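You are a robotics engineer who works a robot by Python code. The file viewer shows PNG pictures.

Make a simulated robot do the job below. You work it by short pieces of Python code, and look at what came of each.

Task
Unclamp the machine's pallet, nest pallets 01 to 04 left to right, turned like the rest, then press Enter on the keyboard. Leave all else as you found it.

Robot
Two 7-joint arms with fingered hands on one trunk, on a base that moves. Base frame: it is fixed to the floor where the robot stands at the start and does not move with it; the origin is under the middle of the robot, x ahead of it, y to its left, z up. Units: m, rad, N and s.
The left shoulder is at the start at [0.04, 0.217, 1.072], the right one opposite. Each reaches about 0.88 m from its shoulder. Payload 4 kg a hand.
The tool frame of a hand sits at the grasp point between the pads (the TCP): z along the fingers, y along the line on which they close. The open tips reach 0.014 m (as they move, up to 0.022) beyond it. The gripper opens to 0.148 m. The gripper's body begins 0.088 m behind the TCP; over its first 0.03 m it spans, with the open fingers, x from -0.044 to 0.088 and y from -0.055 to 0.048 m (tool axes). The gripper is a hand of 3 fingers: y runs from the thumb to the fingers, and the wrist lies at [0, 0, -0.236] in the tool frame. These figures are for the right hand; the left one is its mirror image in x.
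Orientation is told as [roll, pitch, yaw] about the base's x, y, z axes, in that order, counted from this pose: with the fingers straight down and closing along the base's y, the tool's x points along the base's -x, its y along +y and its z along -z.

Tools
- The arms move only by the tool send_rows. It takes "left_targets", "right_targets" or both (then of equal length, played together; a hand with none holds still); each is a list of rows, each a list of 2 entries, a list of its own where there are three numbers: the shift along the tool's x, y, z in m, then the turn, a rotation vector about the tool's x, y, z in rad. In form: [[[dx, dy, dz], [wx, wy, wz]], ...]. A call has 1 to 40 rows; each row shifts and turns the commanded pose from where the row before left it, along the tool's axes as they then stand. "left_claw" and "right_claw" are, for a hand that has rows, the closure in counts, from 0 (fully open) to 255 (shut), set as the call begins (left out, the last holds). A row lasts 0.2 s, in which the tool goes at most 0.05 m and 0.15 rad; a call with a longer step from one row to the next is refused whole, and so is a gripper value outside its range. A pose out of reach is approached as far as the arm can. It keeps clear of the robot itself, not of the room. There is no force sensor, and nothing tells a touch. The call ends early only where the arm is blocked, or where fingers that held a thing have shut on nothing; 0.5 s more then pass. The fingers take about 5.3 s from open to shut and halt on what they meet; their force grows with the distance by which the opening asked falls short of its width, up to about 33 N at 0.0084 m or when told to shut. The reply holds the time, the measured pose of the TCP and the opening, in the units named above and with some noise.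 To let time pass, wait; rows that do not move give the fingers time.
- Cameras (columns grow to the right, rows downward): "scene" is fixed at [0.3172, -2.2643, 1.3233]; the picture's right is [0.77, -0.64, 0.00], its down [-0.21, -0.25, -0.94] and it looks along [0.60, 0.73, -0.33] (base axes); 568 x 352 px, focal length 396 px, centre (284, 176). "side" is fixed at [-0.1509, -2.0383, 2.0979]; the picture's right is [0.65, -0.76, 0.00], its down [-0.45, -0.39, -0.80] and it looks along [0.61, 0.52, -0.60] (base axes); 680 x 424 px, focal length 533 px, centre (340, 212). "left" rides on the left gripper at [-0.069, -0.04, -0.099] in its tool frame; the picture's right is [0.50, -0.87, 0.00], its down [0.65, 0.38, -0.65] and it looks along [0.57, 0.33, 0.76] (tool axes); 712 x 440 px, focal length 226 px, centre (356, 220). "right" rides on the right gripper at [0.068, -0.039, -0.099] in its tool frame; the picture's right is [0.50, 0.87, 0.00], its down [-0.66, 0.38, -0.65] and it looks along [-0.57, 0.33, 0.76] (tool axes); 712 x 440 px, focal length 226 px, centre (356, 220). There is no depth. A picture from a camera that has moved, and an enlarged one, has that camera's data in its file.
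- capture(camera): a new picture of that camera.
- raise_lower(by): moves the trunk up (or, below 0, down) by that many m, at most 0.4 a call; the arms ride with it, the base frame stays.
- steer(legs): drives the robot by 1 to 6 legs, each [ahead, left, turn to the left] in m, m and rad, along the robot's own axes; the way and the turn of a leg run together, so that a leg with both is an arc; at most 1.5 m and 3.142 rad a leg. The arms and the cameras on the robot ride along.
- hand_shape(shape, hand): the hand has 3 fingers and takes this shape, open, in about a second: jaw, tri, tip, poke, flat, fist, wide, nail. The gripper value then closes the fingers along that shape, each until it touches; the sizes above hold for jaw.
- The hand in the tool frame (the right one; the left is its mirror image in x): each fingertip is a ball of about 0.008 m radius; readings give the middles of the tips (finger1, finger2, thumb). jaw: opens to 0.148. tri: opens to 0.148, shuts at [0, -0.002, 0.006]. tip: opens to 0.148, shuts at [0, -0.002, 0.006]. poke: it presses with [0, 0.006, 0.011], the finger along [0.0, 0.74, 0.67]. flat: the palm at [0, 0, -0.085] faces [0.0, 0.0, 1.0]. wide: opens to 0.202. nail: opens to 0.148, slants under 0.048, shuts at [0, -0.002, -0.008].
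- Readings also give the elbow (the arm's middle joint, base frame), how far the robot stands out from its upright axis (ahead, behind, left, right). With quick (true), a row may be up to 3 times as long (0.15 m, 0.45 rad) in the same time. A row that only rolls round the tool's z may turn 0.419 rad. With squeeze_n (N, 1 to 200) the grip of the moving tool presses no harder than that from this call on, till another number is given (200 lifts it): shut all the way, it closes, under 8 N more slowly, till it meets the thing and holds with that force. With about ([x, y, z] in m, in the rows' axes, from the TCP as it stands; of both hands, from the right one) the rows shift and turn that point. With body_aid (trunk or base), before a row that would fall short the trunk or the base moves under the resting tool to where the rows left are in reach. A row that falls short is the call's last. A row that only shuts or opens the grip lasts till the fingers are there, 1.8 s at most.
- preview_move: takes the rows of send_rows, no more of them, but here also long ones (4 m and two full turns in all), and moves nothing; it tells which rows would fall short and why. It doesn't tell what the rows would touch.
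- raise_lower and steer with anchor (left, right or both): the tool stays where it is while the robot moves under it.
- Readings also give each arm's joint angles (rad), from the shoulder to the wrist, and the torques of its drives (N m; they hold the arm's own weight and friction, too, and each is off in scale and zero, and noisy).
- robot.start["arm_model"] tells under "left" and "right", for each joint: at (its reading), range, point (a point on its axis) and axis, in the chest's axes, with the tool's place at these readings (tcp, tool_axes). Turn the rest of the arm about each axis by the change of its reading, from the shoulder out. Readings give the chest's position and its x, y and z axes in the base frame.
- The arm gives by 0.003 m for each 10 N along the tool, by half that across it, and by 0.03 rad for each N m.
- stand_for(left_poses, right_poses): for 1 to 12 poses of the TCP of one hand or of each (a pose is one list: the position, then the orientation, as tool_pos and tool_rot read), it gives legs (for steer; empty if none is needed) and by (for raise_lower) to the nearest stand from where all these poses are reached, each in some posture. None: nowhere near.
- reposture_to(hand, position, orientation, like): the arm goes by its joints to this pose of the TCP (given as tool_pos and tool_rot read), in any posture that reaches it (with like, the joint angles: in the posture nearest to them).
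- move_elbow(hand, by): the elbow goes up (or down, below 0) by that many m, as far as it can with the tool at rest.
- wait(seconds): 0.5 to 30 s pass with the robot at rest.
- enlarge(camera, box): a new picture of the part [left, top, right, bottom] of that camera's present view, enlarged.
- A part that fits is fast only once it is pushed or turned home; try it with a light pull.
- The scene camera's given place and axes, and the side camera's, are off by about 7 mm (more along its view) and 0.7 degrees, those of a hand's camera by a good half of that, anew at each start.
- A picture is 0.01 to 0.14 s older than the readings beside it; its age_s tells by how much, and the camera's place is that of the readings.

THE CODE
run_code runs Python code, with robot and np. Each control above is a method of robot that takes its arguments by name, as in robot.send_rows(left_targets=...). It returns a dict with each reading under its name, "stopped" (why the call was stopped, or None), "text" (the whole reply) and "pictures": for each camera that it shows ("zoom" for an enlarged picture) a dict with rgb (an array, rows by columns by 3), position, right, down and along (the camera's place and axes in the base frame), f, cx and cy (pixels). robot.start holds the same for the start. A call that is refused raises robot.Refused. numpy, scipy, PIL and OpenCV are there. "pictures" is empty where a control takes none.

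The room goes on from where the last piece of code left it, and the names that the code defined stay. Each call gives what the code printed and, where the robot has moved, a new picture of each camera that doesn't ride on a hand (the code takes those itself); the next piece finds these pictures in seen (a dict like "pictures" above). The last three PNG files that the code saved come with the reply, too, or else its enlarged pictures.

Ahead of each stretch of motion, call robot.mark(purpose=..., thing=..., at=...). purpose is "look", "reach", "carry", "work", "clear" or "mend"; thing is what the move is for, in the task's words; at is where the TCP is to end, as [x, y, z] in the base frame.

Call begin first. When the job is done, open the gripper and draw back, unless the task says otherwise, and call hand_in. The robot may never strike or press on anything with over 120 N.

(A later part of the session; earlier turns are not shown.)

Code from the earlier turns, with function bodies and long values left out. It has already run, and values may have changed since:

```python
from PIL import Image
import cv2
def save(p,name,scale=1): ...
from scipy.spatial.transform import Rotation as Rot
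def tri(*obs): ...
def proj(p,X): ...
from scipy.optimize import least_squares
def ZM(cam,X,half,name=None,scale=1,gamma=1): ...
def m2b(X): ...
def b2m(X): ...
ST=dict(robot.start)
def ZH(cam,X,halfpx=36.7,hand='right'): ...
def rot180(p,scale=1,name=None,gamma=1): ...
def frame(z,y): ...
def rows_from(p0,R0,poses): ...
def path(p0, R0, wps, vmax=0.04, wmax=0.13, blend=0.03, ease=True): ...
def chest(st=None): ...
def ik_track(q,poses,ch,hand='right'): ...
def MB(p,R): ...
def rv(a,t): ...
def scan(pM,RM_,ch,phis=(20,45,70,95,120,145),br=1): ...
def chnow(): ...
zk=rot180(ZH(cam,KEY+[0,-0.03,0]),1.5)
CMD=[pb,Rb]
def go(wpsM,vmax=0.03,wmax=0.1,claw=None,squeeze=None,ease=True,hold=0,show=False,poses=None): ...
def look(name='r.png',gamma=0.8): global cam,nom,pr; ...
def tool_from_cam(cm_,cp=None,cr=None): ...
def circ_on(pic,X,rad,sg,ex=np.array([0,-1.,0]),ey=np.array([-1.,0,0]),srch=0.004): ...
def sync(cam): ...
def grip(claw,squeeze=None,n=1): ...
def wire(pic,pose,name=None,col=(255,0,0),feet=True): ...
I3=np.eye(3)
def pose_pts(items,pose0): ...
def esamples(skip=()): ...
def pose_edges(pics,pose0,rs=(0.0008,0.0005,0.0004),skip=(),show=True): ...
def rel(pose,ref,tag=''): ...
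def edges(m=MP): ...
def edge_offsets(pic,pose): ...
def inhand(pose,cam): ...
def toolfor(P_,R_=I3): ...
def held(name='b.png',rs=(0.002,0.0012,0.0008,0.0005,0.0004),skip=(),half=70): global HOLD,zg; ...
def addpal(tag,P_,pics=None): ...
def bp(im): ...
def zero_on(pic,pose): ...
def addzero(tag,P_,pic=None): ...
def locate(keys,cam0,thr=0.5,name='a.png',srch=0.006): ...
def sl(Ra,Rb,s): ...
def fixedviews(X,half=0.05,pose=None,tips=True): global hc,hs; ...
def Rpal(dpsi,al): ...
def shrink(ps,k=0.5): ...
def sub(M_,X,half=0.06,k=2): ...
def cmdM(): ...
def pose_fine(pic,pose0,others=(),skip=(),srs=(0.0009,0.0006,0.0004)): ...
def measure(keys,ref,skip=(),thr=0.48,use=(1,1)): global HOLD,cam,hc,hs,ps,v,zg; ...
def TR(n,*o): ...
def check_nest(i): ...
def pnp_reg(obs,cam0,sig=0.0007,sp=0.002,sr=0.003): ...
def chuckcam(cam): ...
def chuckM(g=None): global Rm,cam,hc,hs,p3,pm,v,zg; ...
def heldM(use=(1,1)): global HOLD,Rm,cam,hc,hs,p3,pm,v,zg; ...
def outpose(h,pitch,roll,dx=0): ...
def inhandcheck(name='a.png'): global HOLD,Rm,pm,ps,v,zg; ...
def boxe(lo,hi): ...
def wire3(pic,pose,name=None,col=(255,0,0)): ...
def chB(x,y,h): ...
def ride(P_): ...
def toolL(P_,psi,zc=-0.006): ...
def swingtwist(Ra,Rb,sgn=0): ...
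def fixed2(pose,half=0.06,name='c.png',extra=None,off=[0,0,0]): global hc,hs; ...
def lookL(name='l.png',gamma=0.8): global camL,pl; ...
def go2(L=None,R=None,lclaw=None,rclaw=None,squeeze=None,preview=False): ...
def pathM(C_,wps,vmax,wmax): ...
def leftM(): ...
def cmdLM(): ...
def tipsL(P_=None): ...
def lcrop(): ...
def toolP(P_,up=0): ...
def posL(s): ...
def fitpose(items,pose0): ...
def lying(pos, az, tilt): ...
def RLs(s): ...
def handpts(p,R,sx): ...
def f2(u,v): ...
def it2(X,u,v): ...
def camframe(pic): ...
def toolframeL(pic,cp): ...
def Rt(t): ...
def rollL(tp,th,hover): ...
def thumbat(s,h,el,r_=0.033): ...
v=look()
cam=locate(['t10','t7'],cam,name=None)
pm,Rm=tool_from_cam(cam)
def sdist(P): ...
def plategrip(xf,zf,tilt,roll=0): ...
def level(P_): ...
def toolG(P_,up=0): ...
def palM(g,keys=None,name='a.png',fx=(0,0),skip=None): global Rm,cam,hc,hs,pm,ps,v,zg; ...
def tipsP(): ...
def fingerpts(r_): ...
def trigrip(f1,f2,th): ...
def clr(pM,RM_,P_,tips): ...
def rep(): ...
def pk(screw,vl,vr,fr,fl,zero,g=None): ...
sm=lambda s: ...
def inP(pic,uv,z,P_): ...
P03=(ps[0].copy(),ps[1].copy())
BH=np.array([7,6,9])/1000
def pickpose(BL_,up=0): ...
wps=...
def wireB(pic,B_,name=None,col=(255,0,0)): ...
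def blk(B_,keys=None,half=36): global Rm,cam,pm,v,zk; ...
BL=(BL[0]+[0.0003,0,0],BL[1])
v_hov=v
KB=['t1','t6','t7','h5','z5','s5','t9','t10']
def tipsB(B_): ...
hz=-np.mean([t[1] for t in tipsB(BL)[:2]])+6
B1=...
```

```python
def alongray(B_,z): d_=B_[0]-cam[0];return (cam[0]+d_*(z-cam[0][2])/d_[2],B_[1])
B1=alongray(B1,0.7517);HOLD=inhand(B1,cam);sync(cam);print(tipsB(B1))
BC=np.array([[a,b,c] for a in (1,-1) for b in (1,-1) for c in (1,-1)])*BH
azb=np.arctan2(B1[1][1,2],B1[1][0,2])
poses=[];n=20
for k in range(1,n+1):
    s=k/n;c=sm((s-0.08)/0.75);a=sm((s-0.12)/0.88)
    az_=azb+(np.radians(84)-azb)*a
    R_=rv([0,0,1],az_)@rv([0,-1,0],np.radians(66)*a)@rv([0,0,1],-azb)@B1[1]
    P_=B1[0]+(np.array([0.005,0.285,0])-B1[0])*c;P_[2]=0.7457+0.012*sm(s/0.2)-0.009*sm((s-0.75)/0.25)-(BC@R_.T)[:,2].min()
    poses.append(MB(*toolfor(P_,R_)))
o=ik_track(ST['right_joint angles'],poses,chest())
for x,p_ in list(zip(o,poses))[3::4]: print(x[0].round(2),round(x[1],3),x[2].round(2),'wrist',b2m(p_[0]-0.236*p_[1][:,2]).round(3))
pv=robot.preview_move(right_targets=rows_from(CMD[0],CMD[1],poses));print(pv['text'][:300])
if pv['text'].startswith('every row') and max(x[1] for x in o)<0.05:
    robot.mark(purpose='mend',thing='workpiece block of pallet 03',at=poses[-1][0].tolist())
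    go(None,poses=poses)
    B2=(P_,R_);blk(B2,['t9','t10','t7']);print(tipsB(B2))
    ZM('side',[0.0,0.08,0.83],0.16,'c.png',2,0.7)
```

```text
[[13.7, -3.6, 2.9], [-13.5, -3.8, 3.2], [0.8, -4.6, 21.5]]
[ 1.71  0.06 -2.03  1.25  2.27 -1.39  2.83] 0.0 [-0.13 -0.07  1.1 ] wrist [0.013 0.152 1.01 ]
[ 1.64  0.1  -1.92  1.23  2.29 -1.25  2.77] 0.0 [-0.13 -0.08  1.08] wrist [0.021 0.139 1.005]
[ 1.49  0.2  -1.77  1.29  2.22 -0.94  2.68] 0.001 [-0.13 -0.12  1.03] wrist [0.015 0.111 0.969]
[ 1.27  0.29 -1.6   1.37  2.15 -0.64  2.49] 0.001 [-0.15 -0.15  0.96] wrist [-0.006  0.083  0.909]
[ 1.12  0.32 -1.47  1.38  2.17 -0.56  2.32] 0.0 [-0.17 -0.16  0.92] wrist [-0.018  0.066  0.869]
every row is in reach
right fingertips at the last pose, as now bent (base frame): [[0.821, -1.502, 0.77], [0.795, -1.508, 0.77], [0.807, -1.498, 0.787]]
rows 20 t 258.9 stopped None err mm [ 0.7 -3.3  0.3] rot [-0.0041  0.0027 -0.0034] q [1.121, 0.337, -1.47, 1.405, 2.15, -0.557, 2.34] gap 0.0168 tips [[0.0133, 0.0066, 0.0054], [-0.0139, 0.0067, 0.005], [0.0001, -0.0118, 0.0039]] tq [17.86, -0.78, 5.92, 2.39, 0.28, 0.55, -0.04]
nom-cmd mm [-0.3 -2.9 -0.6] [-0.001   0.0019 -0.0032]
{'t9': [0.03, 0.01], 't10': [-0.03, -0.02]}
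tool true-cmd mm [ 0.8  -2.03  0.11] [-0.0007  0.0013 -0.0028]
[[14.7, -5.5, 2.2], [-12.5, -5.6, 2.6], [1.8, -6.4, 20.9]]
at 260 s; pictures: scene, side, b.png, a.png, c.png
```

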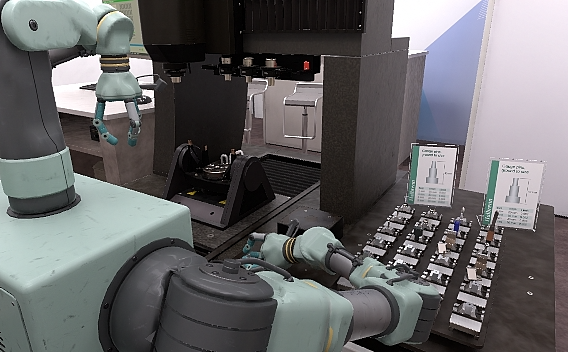

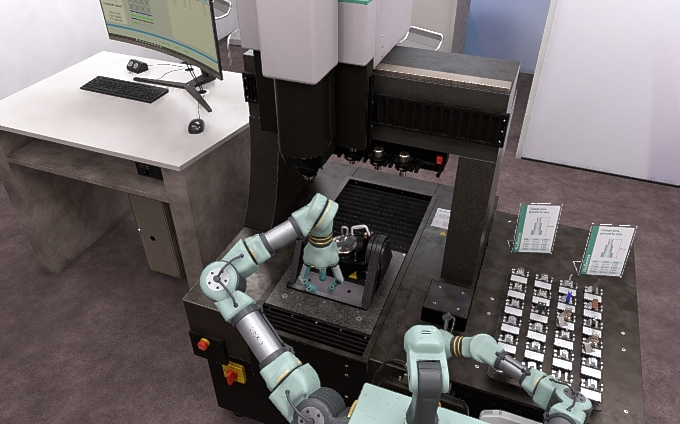

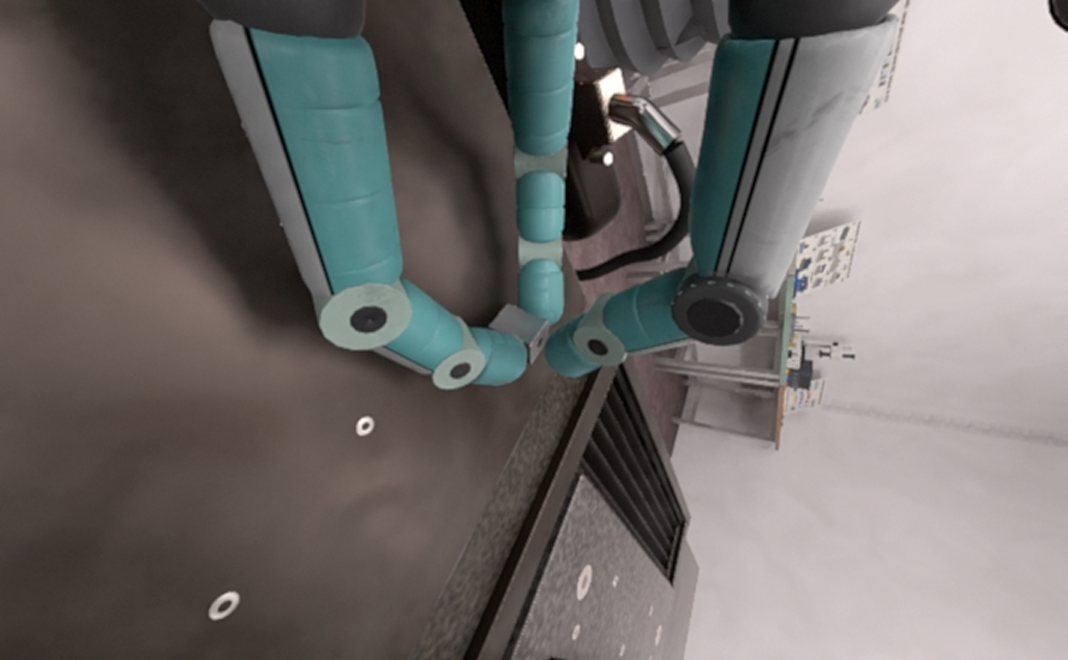

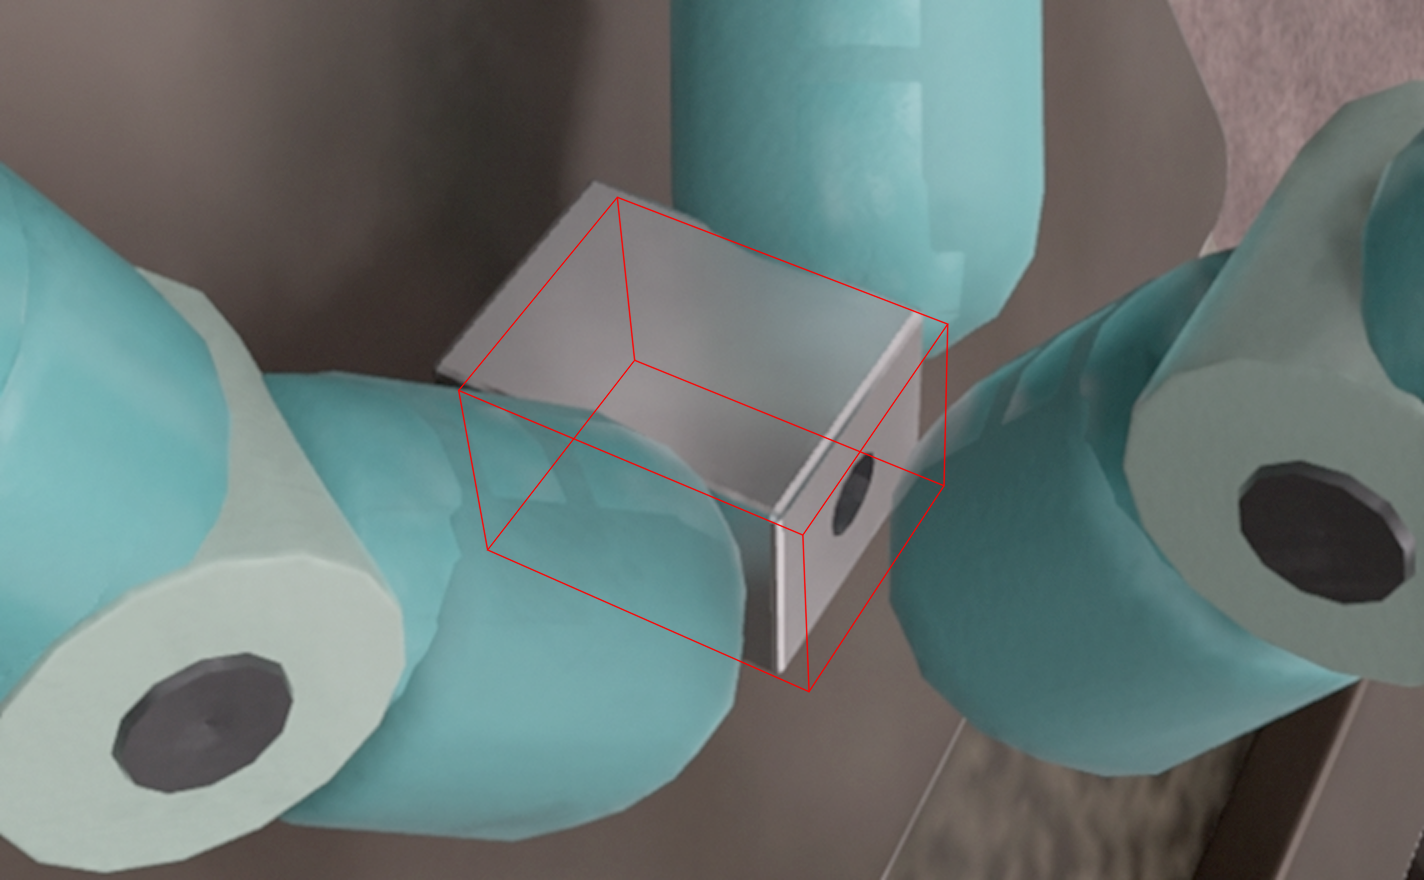

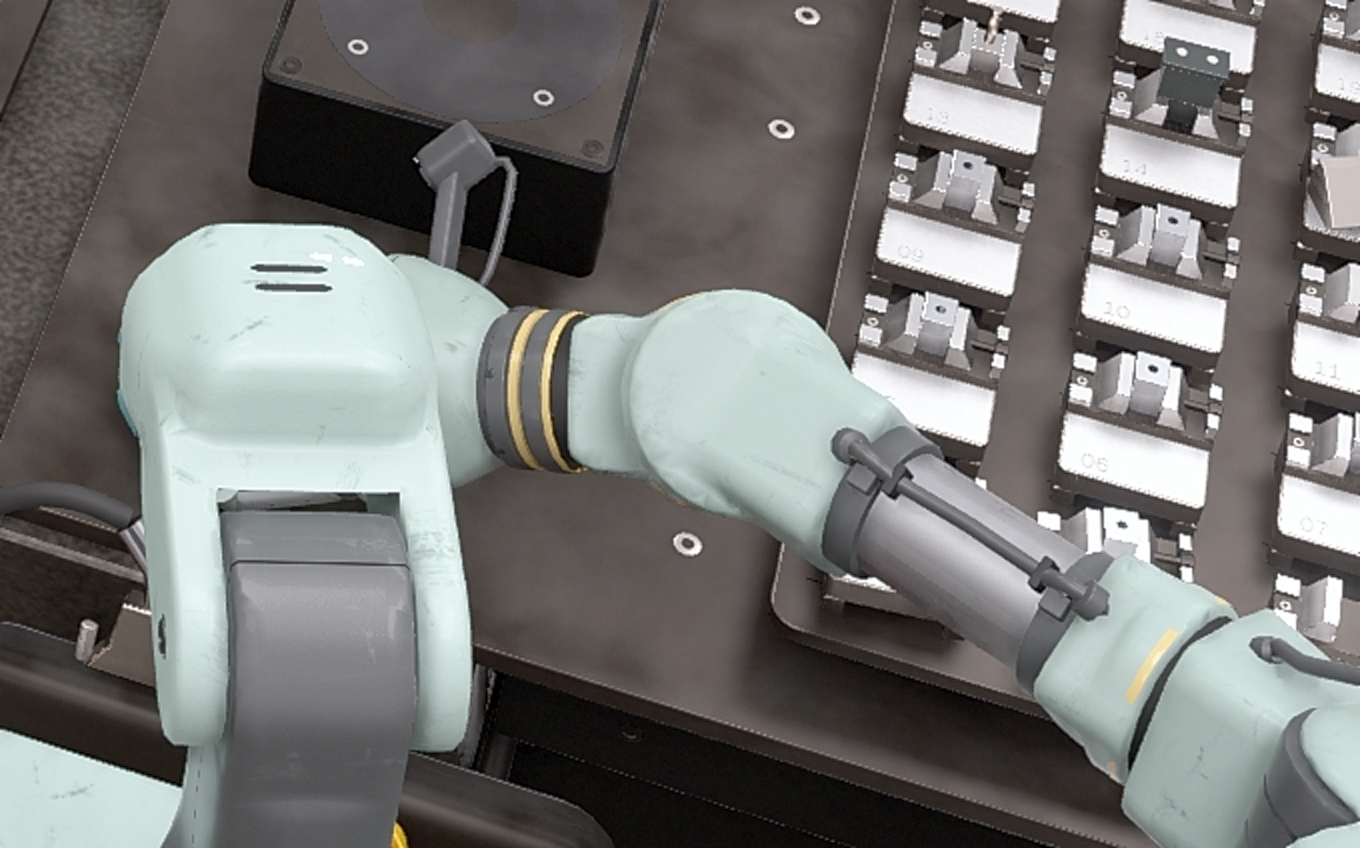

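```python
sync(cam);B2=(pm+Rm@HOLD[0],Rm@HOLD[1])
R_=rv(B2[1][:,0],np.radians(3))@B2[1];P_=B2[0].copy();P_[2]=0.7457-0.0003-(BC@R_.T)[:,2].min();print(np.degrees(np.arcsin(R_[2,2])),P_)
go([toolfor(P_,R_)],vmax=0.002,wmax=0.03)
robot.mark(purpose='clear',thing='workpiece block of pallet 03',at=CMD[0].tolist())
grip(203,None,n=1)
edge=P_+R_@[0,0.006,-0.009];azb=np.arctan2(R_[1,0],R_[0,0]);Rb_=rv([0,0,1],azb);B3=(edge-Rb_@[0,0.006,-0.009],Rb_);B3[0][2]=0.7547
blk(B3,['t9','t10','t7']);print(B3,tipsB(B3))
```

```text
70.19834203886391 [0.0058 0.283  0.7559]
rows 4 t 263.5 stopped None err mm [-0.8 -0.8  0.6] rot [0.0037 0.0049 0.0016] q [1.049, 0.337, -1.391, 1.382, 2.201, -0.583, 2.243] gap 0.0168 tips [[0.0133, 0.0066, 0.0054], [-0.0139, 0.0067, 0.005], [0.0001, -0.0118, 0.0039]] tq [17.37, -1.02, 6.34, 3.26, 0.48, 0.42, -0.03]
rows 1 t 265.0 stopped None err mm [-0.4 -0.7  0.3] rot [ 0.0032 -0.0001  0.0016] q [1.051, 0.335, -1.391, 1.382, 2.201, -0.583, 2.244] gap 0.0309 tips [[0.0196, 0.0096, 0.0053], [-0.0197, 0.0107, 0.0063], [-0.0003, -0.023, 0.005]] tq [16.52, 0.59, 4.74, 2.04, 0.11, 0.24, 0.08]
nom-cmd mm [ 0.1 -0.5  2.2] [ 0.0034  0.0004 -0.0002]
{'t9': [0.01, -0.01], 't10': [-0.01, 0.01]}
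tool true-cmd mm [-0.67  0.32  1.8 ] [0.0035 0.0006 0.0001]
(array([0.0054, 0.2796, 0.7547]), array([[ 0.9949,  0.1009,  0.    ],
       [-0.1009,  0.9949,  0.    ],
       [ 0.    ,  0.    ,  1.    ]])) [[19.3, 0.0, 4.0], [-20.0, 1.1, 3.3], [0.1, 11.7, 34.9]]
at 265 s; pictures: scene, side, b.png, a.png
```

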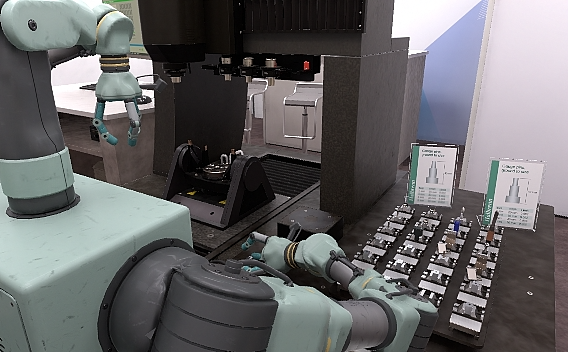

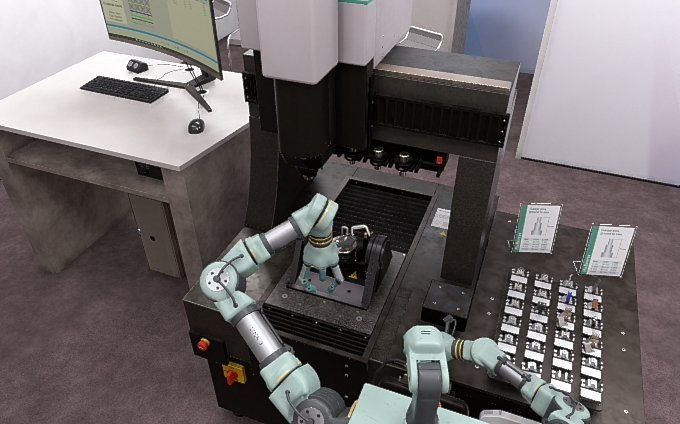

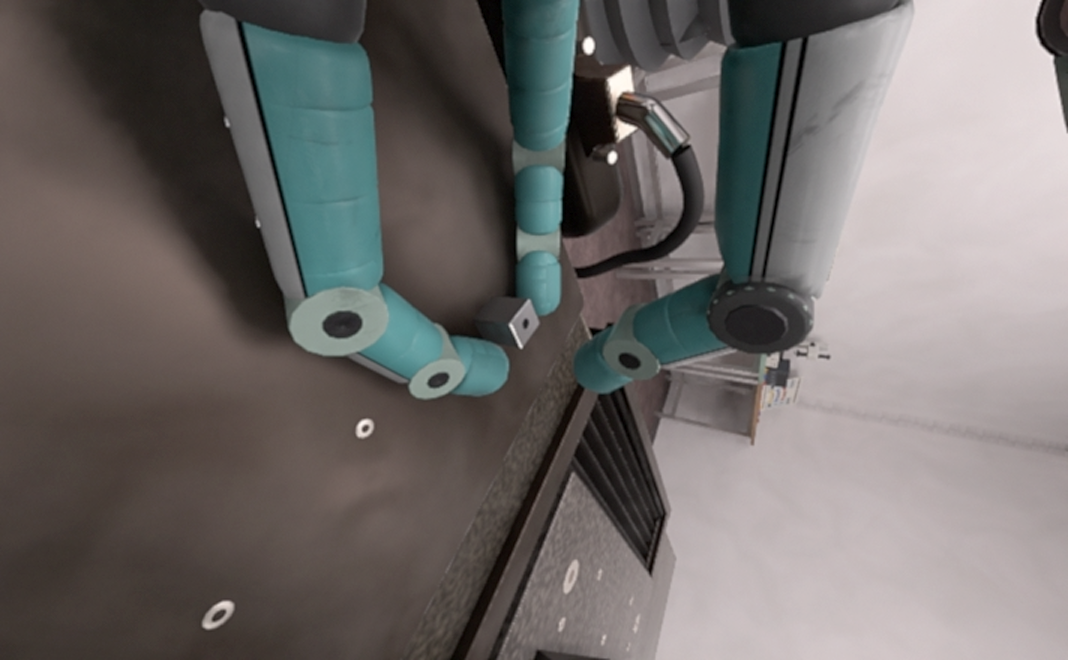

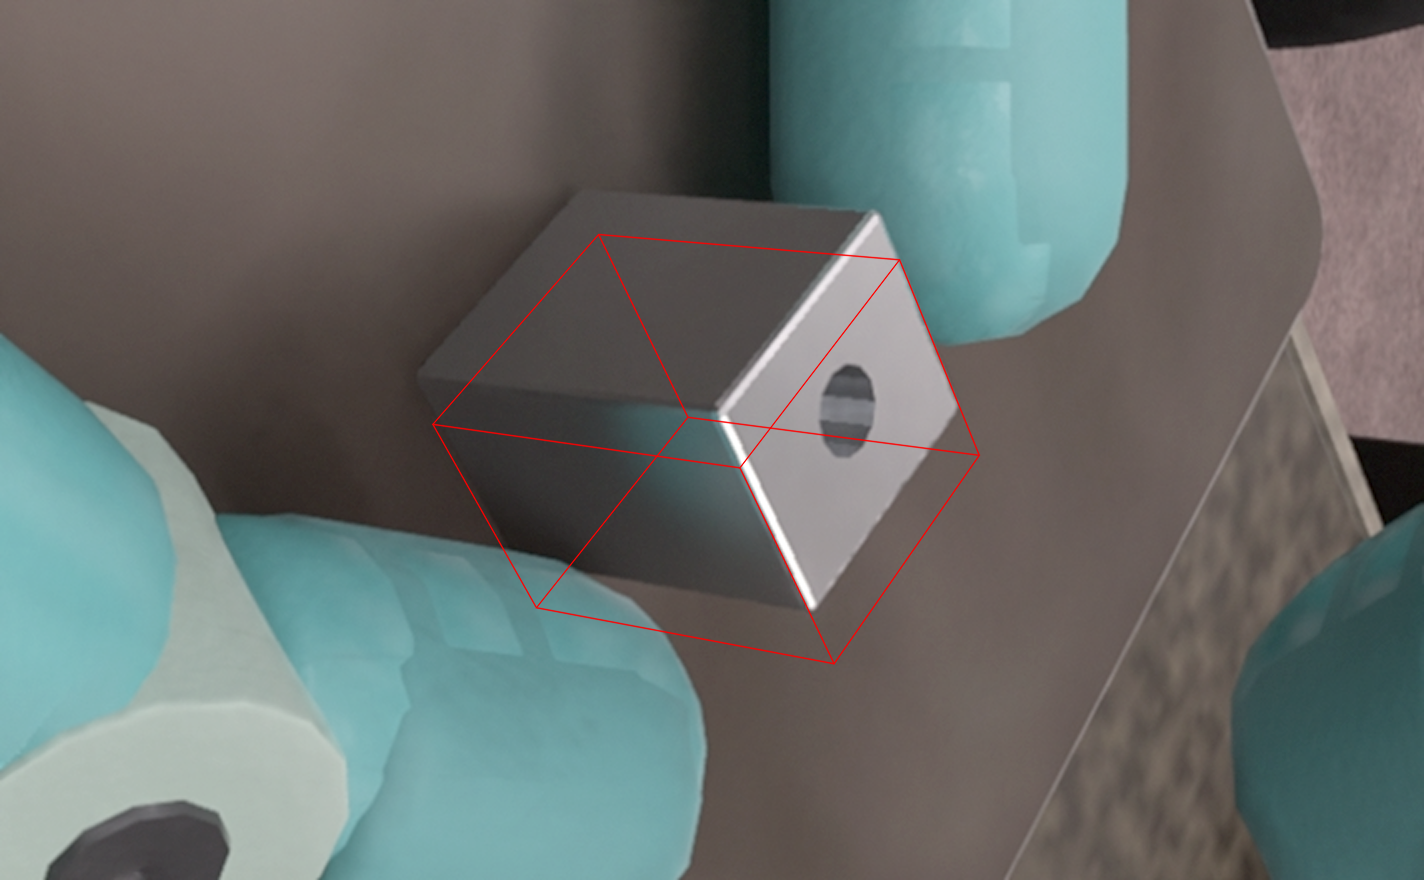

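```python
def fitflat(items,B_):
    def mk(x): return B_[0]+[x[0],x[1],0],rv([0,0,1],x[2])@B_[1]
    s=least_squares(lambda x:np.concatenate([proj(pic,mk(x)[0]+mk(x)[1]@(np.array(X)/1000))[0]-uv for pic,X,uv in items]),np.zeros(3),x_scale=0.01);print('res',s.fun.round(0));return mk(s.x)
B3=fitflat([(zk,(-7,-6,-9),(578,189)),(zk,(7,-6,-9),(415,376)),(zk,(-7,-6,9),(877,209)),(zk,(7,-6,9),(719,411)),(zk,(7,6,9),(813,613)),(zk,(-7,6,9),(961,407)),(zk,(0,0,9),(847,411))],B3)
print(B3,tipsB(B3))
def uppick(B_,lean,zb=5.8): R=B_[1]@rv([1,0,0],np.radians(lean))@frame([0,0,-1],[0,-1,0]);return B_[0]+B_[1]@[0,0,zb/1000]-R@[0,0.0085,0.0057],R
BS=(P03[0]+P03[1]@[0.0136,0,0.0353],P03[1])
for ln_ in (30,40): print(ln_);scan(*uppick(BS,ln_),chnow(),phis=(70,95,120),br=-1)
sync(cam)
pp=path(CMD[0],CMD[1],[MB(*uppick(B3,38))],0.01,0.08)
pp2=path(*pp[-1],[MB(*uppick((np.array([0.01,0.2,0.85]),I3),38)),MB(*uppick((BS[0]+[0,0,0.04],I3),38)),MB(*uppick(BS,38))],0.03,0.1)
o=ik_track(ST['right_joint angles'],pp+pp2,chest())
for x in o[::4]+o[-1:]: print(x[0].round(2),round(x[1],3),x[2].round(2))
pv=robot.preview_move(right_targets=rows_from(CMD[0],CMD[1],pp+pp2));print(pv['text'][:300])
```

```text
res [ 0. -3. -6. -2.  5. -2. -1.  3.  2.  3.  2.  1.  1. -0.]
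(array([0.0049, 0.2767, 0.7547]), array([[ 0.9947,  0.1033,  0.    ],
       [-0.1033,  0.9947,  0.    ],
       [ 0.    ,  0.    ,  1.    ]])) [[19.5, 2.9, 4.0], [-19.8, 3.9, 3.3], [0.2, 14.5, 34.9]]
30
   70 ('0.46', [1.29, 0.89, -1.17, 1.26, 2.4, -1.8, 2.47], [-0.26, -0.34, 1.01], '0.557')
   95 ('0.24', [1.65, 0.91, -1.83, 1.26, 2.62, -1.46, 2.2], [-0.25, -0.34, 1.08], '0.557')
   120 ('-0.10', [1.93, 0.79, -2.42, 1.26, 2.97, -1.22, 1.88], [-0.24, -0.32, 1.14], '0.557')
40
   70 ('0.30', [1.25, 0.91, -1.16, 1.16, 2.56, -1.76, 2.31], [-0.26, -0.34, 1.0], '0.573')
   95 ('0.04', [1.59, 0.92, -1.82, 1.16, 2.83, -1.48, 2.03], [-0.26, -0.35, 1.06], '0.573')
   120 ('-0.21', [1.86, 0.82, -2.41, 1.16, -3.08, -1.31, 1.72], [-0.24, -0.33, 1.12], '0.573')
[ 1.07  0.32 -1.41  1.36  2.19 -0.59  2.27] 0.0 [-0.18 -0.16  0.9 ]
[ 1.36  0.26 -1.72  1.39  2.04 -0.6   2.68] 0.002 [-0.15 -0.14  0.99]
[ 1.52  0.15 -1.86  1.35  2.05 -0.75  2.9 ] 0.0 [-0.13 -0.1   1.04]
[ 1.61  0.3  -1.77  1.43  2.23 -0.93  2.8 ] 0.001 [-0.14 -0.16  1.07]
[ 1.63  0.54 -1.72  1.51  2.37 -1.09  2.66] 0.0 [-0.17 -0.24  1.08]
[ 1.61  0.76 -1.69  1.48  2.51 -1.27  2.49] 0.001 [-0.21 -0.3   1.08]
[ 1.6   0.9  -1.66  1.31  2.68 -1.51  2.3 ] 0.001 [-0.25 -0.34  1.07]
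[ 1.51  0.94 -1.65  1.2   2.7  -1.54  2.15] 0.0 [-0.26 -0.35  1.05]
[ 1.51  0.94 -1.65  1.2   2.7  -1.54  2.15] 0.0 [-0.26 -0.35  1.05]
every row is in reach
right fingertips at the last pose, as now bent (base frame): [[0.986, -1.916, 0.823], [0.948, -1.928, 0.821], [0.958, -1.897, 0.843]]
at 265 s; pictures: scene, side
```

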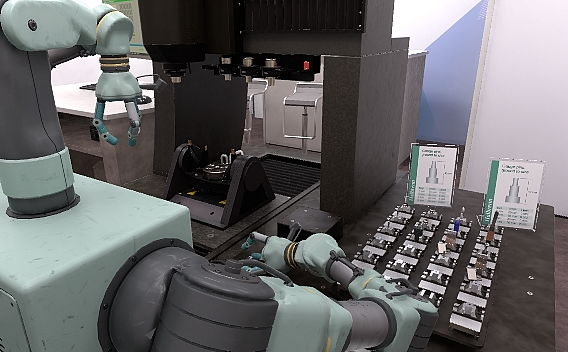

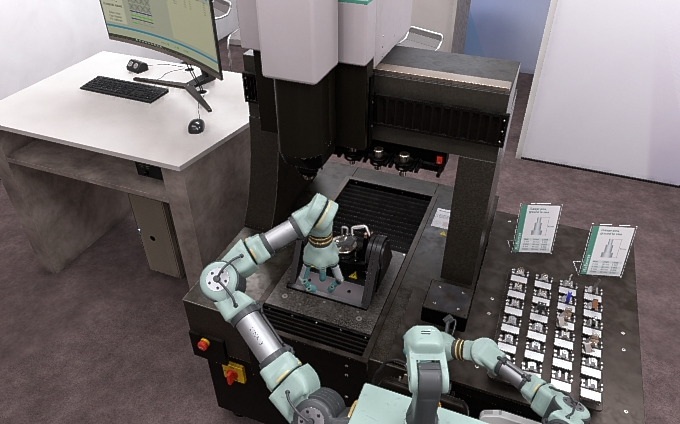

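```python
robot.mark(purpose='reach',thing='workpiece block of pallet 03',at=m2b(uppick(B3,37)[0]).tolist())
go([uppick(B3,37)],vmax=0.01,wmax=0.08)
blk(B3,['t9','t10','t7','t6']);tb=np.array(tipsB(B3));print(tb)
mid=((pm+Rm@[0,0.0085,0.0057])-B3[0])@B3[1]*1000;print('pinch',mid)
```

```text
rows 9 t 267.4 stopped None err mm [-0.1 -1.  -1.8] rot [ 0.0005 -0.0003 -0.0039] q [1.538, 0.159, -1.885, 1.377, 2.033, -0.735, 2.939] gap 0.0315 tips [[0.0187, 0.0128, 0.0064], [-0.0199, 0.0123, 0.0056], [-0.0003, -0.023, 0.005]] tq [19.28, -0.35, 5.78, -0.1, 0.11, 0.35, 0.03]
nom-cmd mm [ 0.3 -0.1 -1.8] [-0.001   0.0009 -0.0052]
{'t9': [0.01, 0.01], 't10': [-0.01, -0.01]}
tool true-cmd mm [ 0.5   0.19 -0.96] [-0.0009  0.0009 -0.0049]
[[ 19.1  -2.9   1.7]
 [-19.5  -2.8   2.7]
 [  0.3  25.   24.3]]
pinch [0.4574 0.2272 4.8423]
at 267 s; pictures: scene, side, b.png, a.png
```

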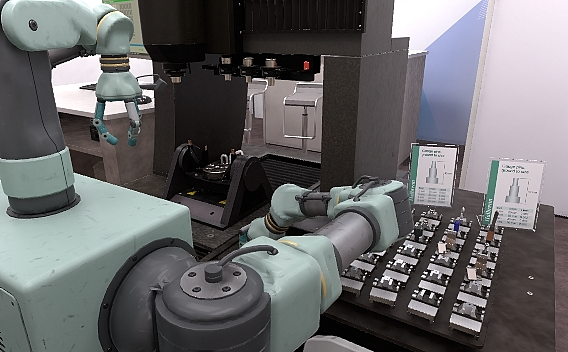

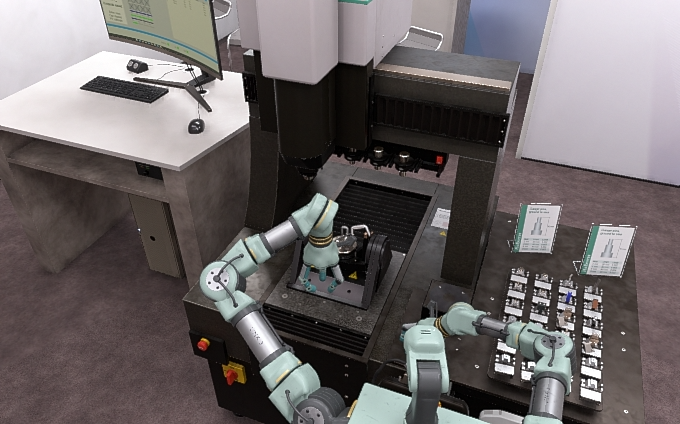

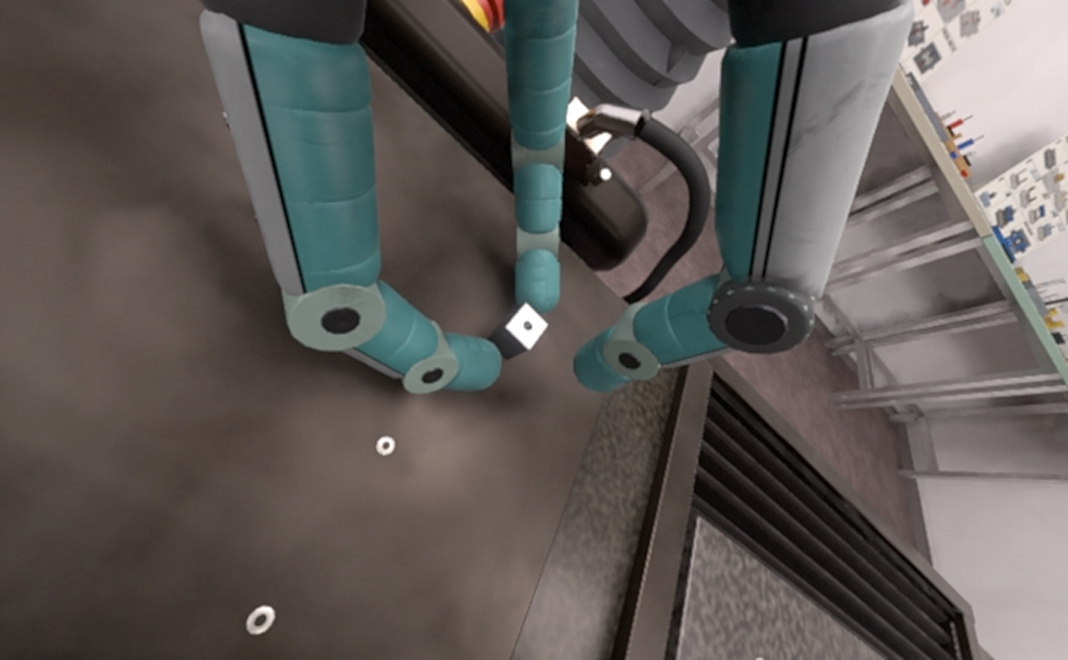

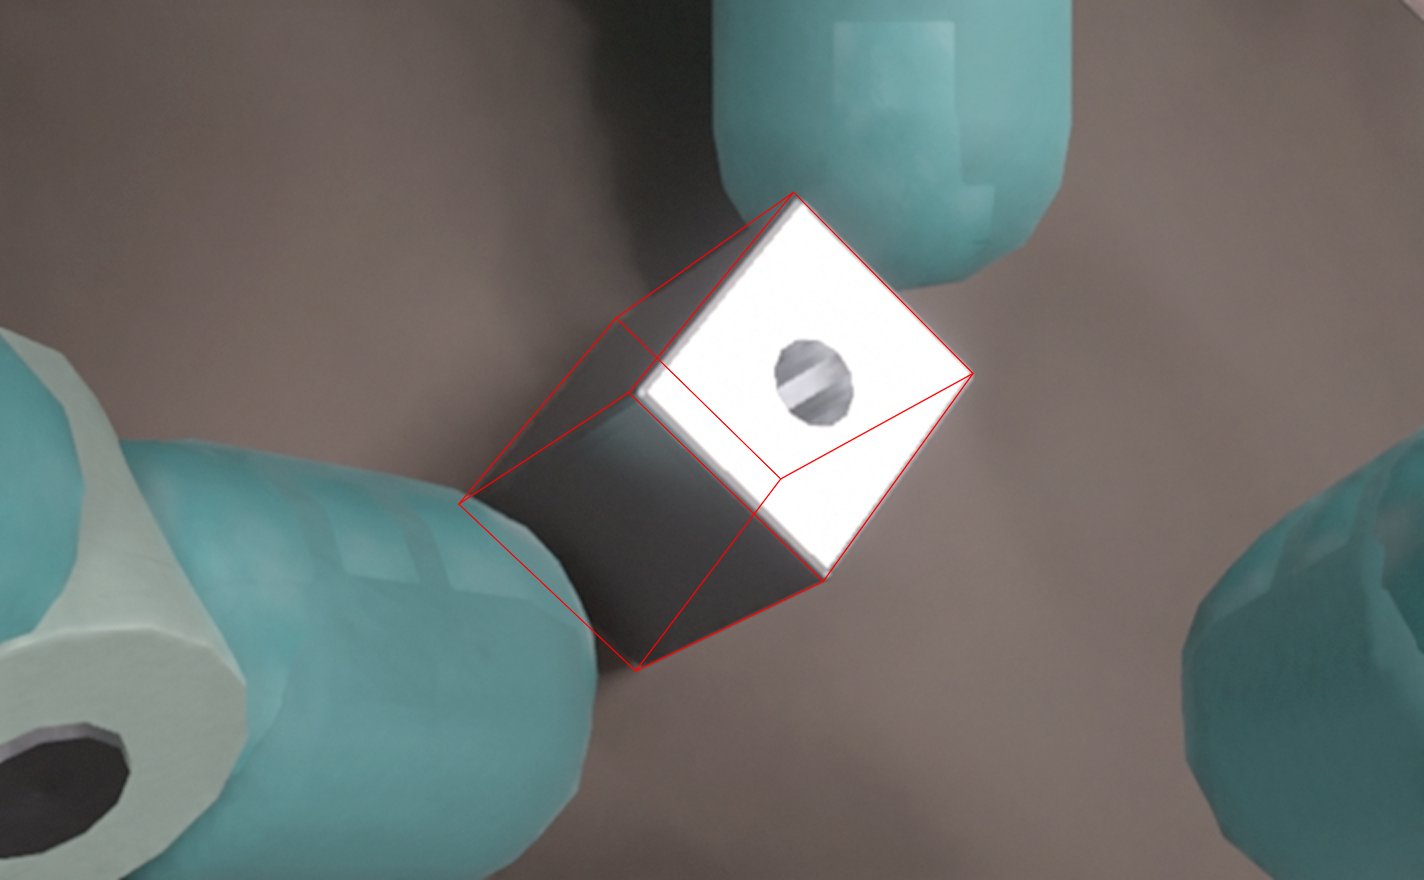

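```python
p_,R_=cmdM();tg=MB(p_+[-0.0002,0.0007,0.0018],R_)
go(None,poses=[tg]*8,claw=238,squeeze=4)
B4=(B3[0]+[0,0.002,0.0018],B3[1])
blk(B4,['t9','t10','t7','t6']);print(tipsB(B4))
```

```text
rows 8 t 269.6 stopped None err mm [ 0.  -0.8 -1.7] rot [ 0.0007  0.0017 -0.0039] q [1.539, 0.155, -1.883, 1.377, 2.033, -0.735, 2.943] gap 0.0088 tips [[0.0123, 0.0062, 0.0073], [-0.0141, 0.0068, 0.0076], [0.0008, -0.0118, 0.006]] tq [19.11, -0.05, 6.28, -0.36, 0.18, 0.48, -0.06]
nom-cmd mm [-0.1  0.  -1.5] [-0.0007 -0.0006 -0.0036]
{'t9': [-0.01, -0.01], 't10': [0.01, 0.01]}
tool true-cmd mm [ 0.34  0.9  -1.48] [-0.0004 -0.0006 -0.0038]
[[12.5, 2.4, 4.4], [-13.9, 2.2, 3.8], [1.0, 16.0, 16.3]]
at 270 s; pictures: scene, side, b.png, a.png
```

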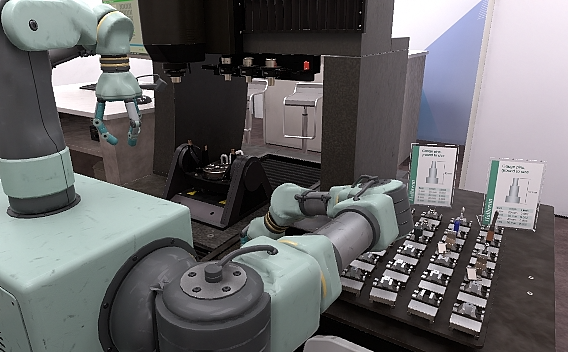

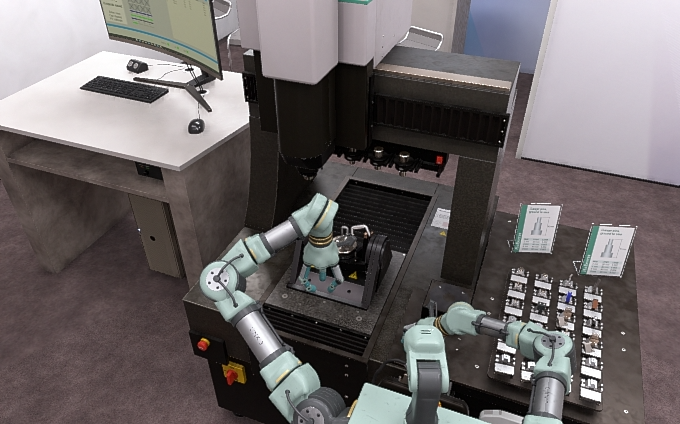

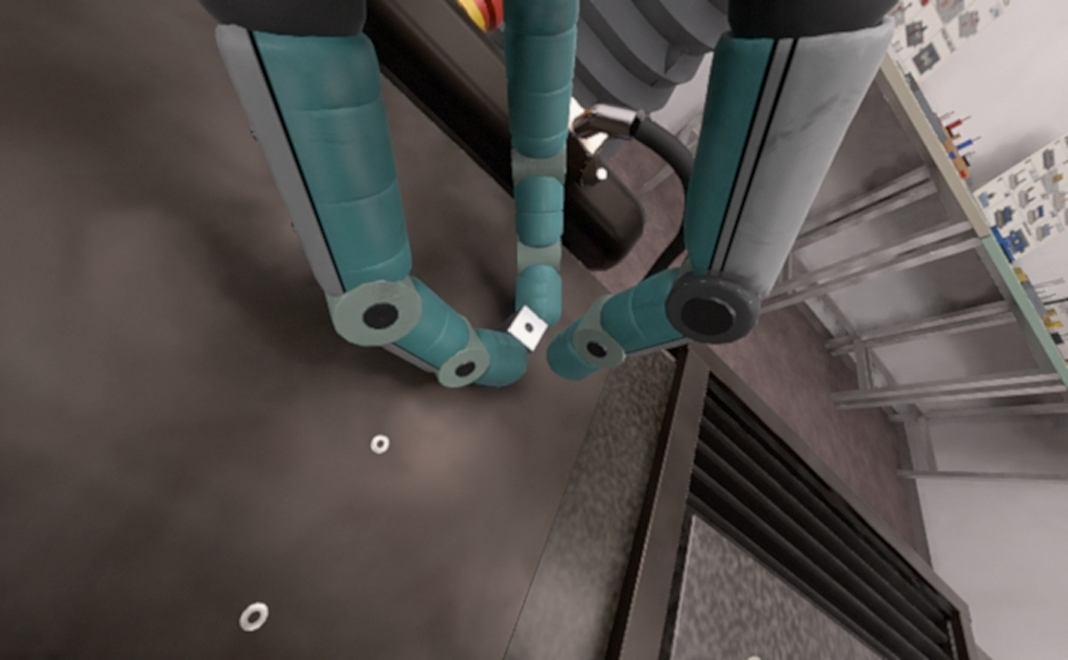

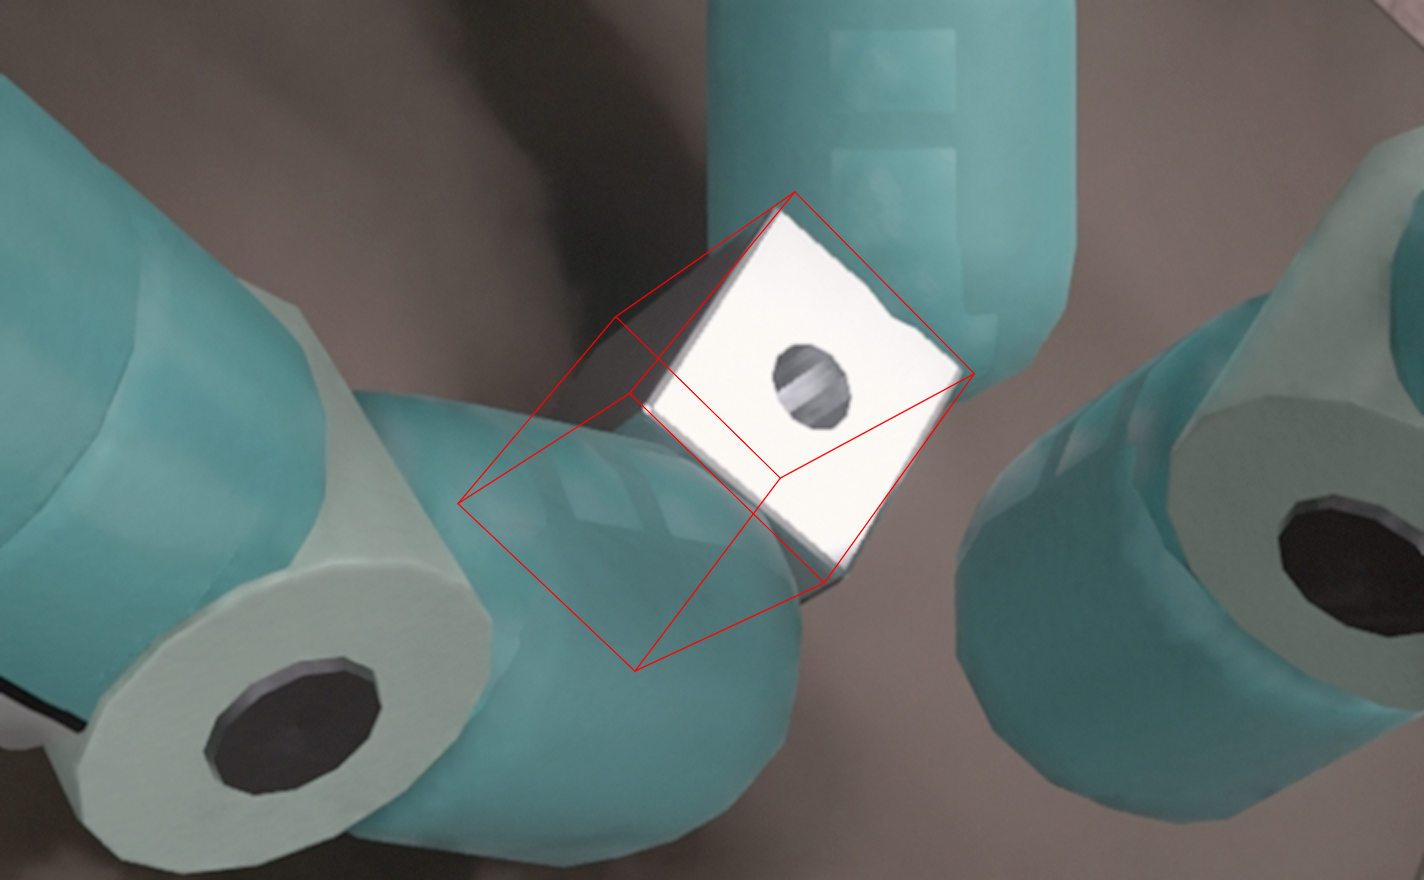

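```python
B4=fitpose([(zk,(-7,-6,9),(774,203)),(zk,(7,-6,9),(640,406)),(zk,(7,6,9),(847,576)),(zk,(-7,6,9),(968,372)),(zk,(0,0,9),(812,387)),(zk,(-7,-6,-9),(592,350))],B4)
print(B4[0],np.degrees(Rot.from_matrix(B3[1].T@B4[1]).as_rotvec()),tipsB(B4))
HOLD=inhand(B4,cam);sync(cam)
robot.mark(purpose='carry',thing='workpiece block of pallet 03',at=m2b(uppick(BS,37)[0]).tolist())
go([(pm+[0,-0.13,0.02],rv([0,0,1],0.05)@Rm)],vmax=0.025)
v=look(None);pm,Rm=tool_from_cam(cam);B5=(pm+Rm@HOLD[0],Rm@HOLD[1])
blk(B5,['t1','t9','t10','t7','t6']);B5=(pm+Rm@HOLD[0],Rm@HOLD[1]);wireB(zk,B5,'a.png');print(tipsB(B5))
hs=ZM('side',B5[0],0.03,None,1.6,0.6);hc=ZM('scene',B5[0],0.03,None,1.6*424/352,0.6)
Image.fromarray(np.hstack([wireB(q,B5)['rgb'][:676,170:920] for q in (hs,hc)])).save('c.png')
```

```text
res [ 3. -1.  1. -0. -1.  5. -2. -3. -1. -0.  0.  1.]
[0.0054 0.2793 0.7558] [ 1.509  -5.1284  3.6003] [[12.6, 1.1, 4.0], [-13.7, 2.6, 5.7], [3.1, 15.7, 16.4]]
rows 8 t 271.8 stopped None err mm [ 0.7 -0.7 -1.4] rot [-0.0011  0.0004  0.0009] q [1.56, 0.476, -1.834, 1.553, 2.173, -0.86, 2.721] gap 0.0096 tips [[0.013, 0.0068, 0.0062], [-0.0122, 0.0063, 0.0061], [0.0008, -0.0118, 0.006]] tq [19.08, -0.73, 6.51, -0.39, 0.31, 0.39, 0.02]
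nom-cmd mm [-0.2 -1.8  0.1] [-0.003  -0.0013  0.0036]
nom-cmd mm [-0.2 -1.8  0.1] [-0.003  -0.0013  0.0036]
{'t9': [0.02, -0.0], 't7': [-0.02, 0.02], 't6': [-0.0, -0.03]}
tool true-cmd mm [ 0.4  -0.57  0.37] [-0.0031 -0.0015  0.0034]
[[13.3, -0.1, 4.5], [-11.7, 2.0, 7.0], [3.1, 15.7, 16.4]]
at 272 s; pictures: scene, side, b.png, a.png, c.png
```

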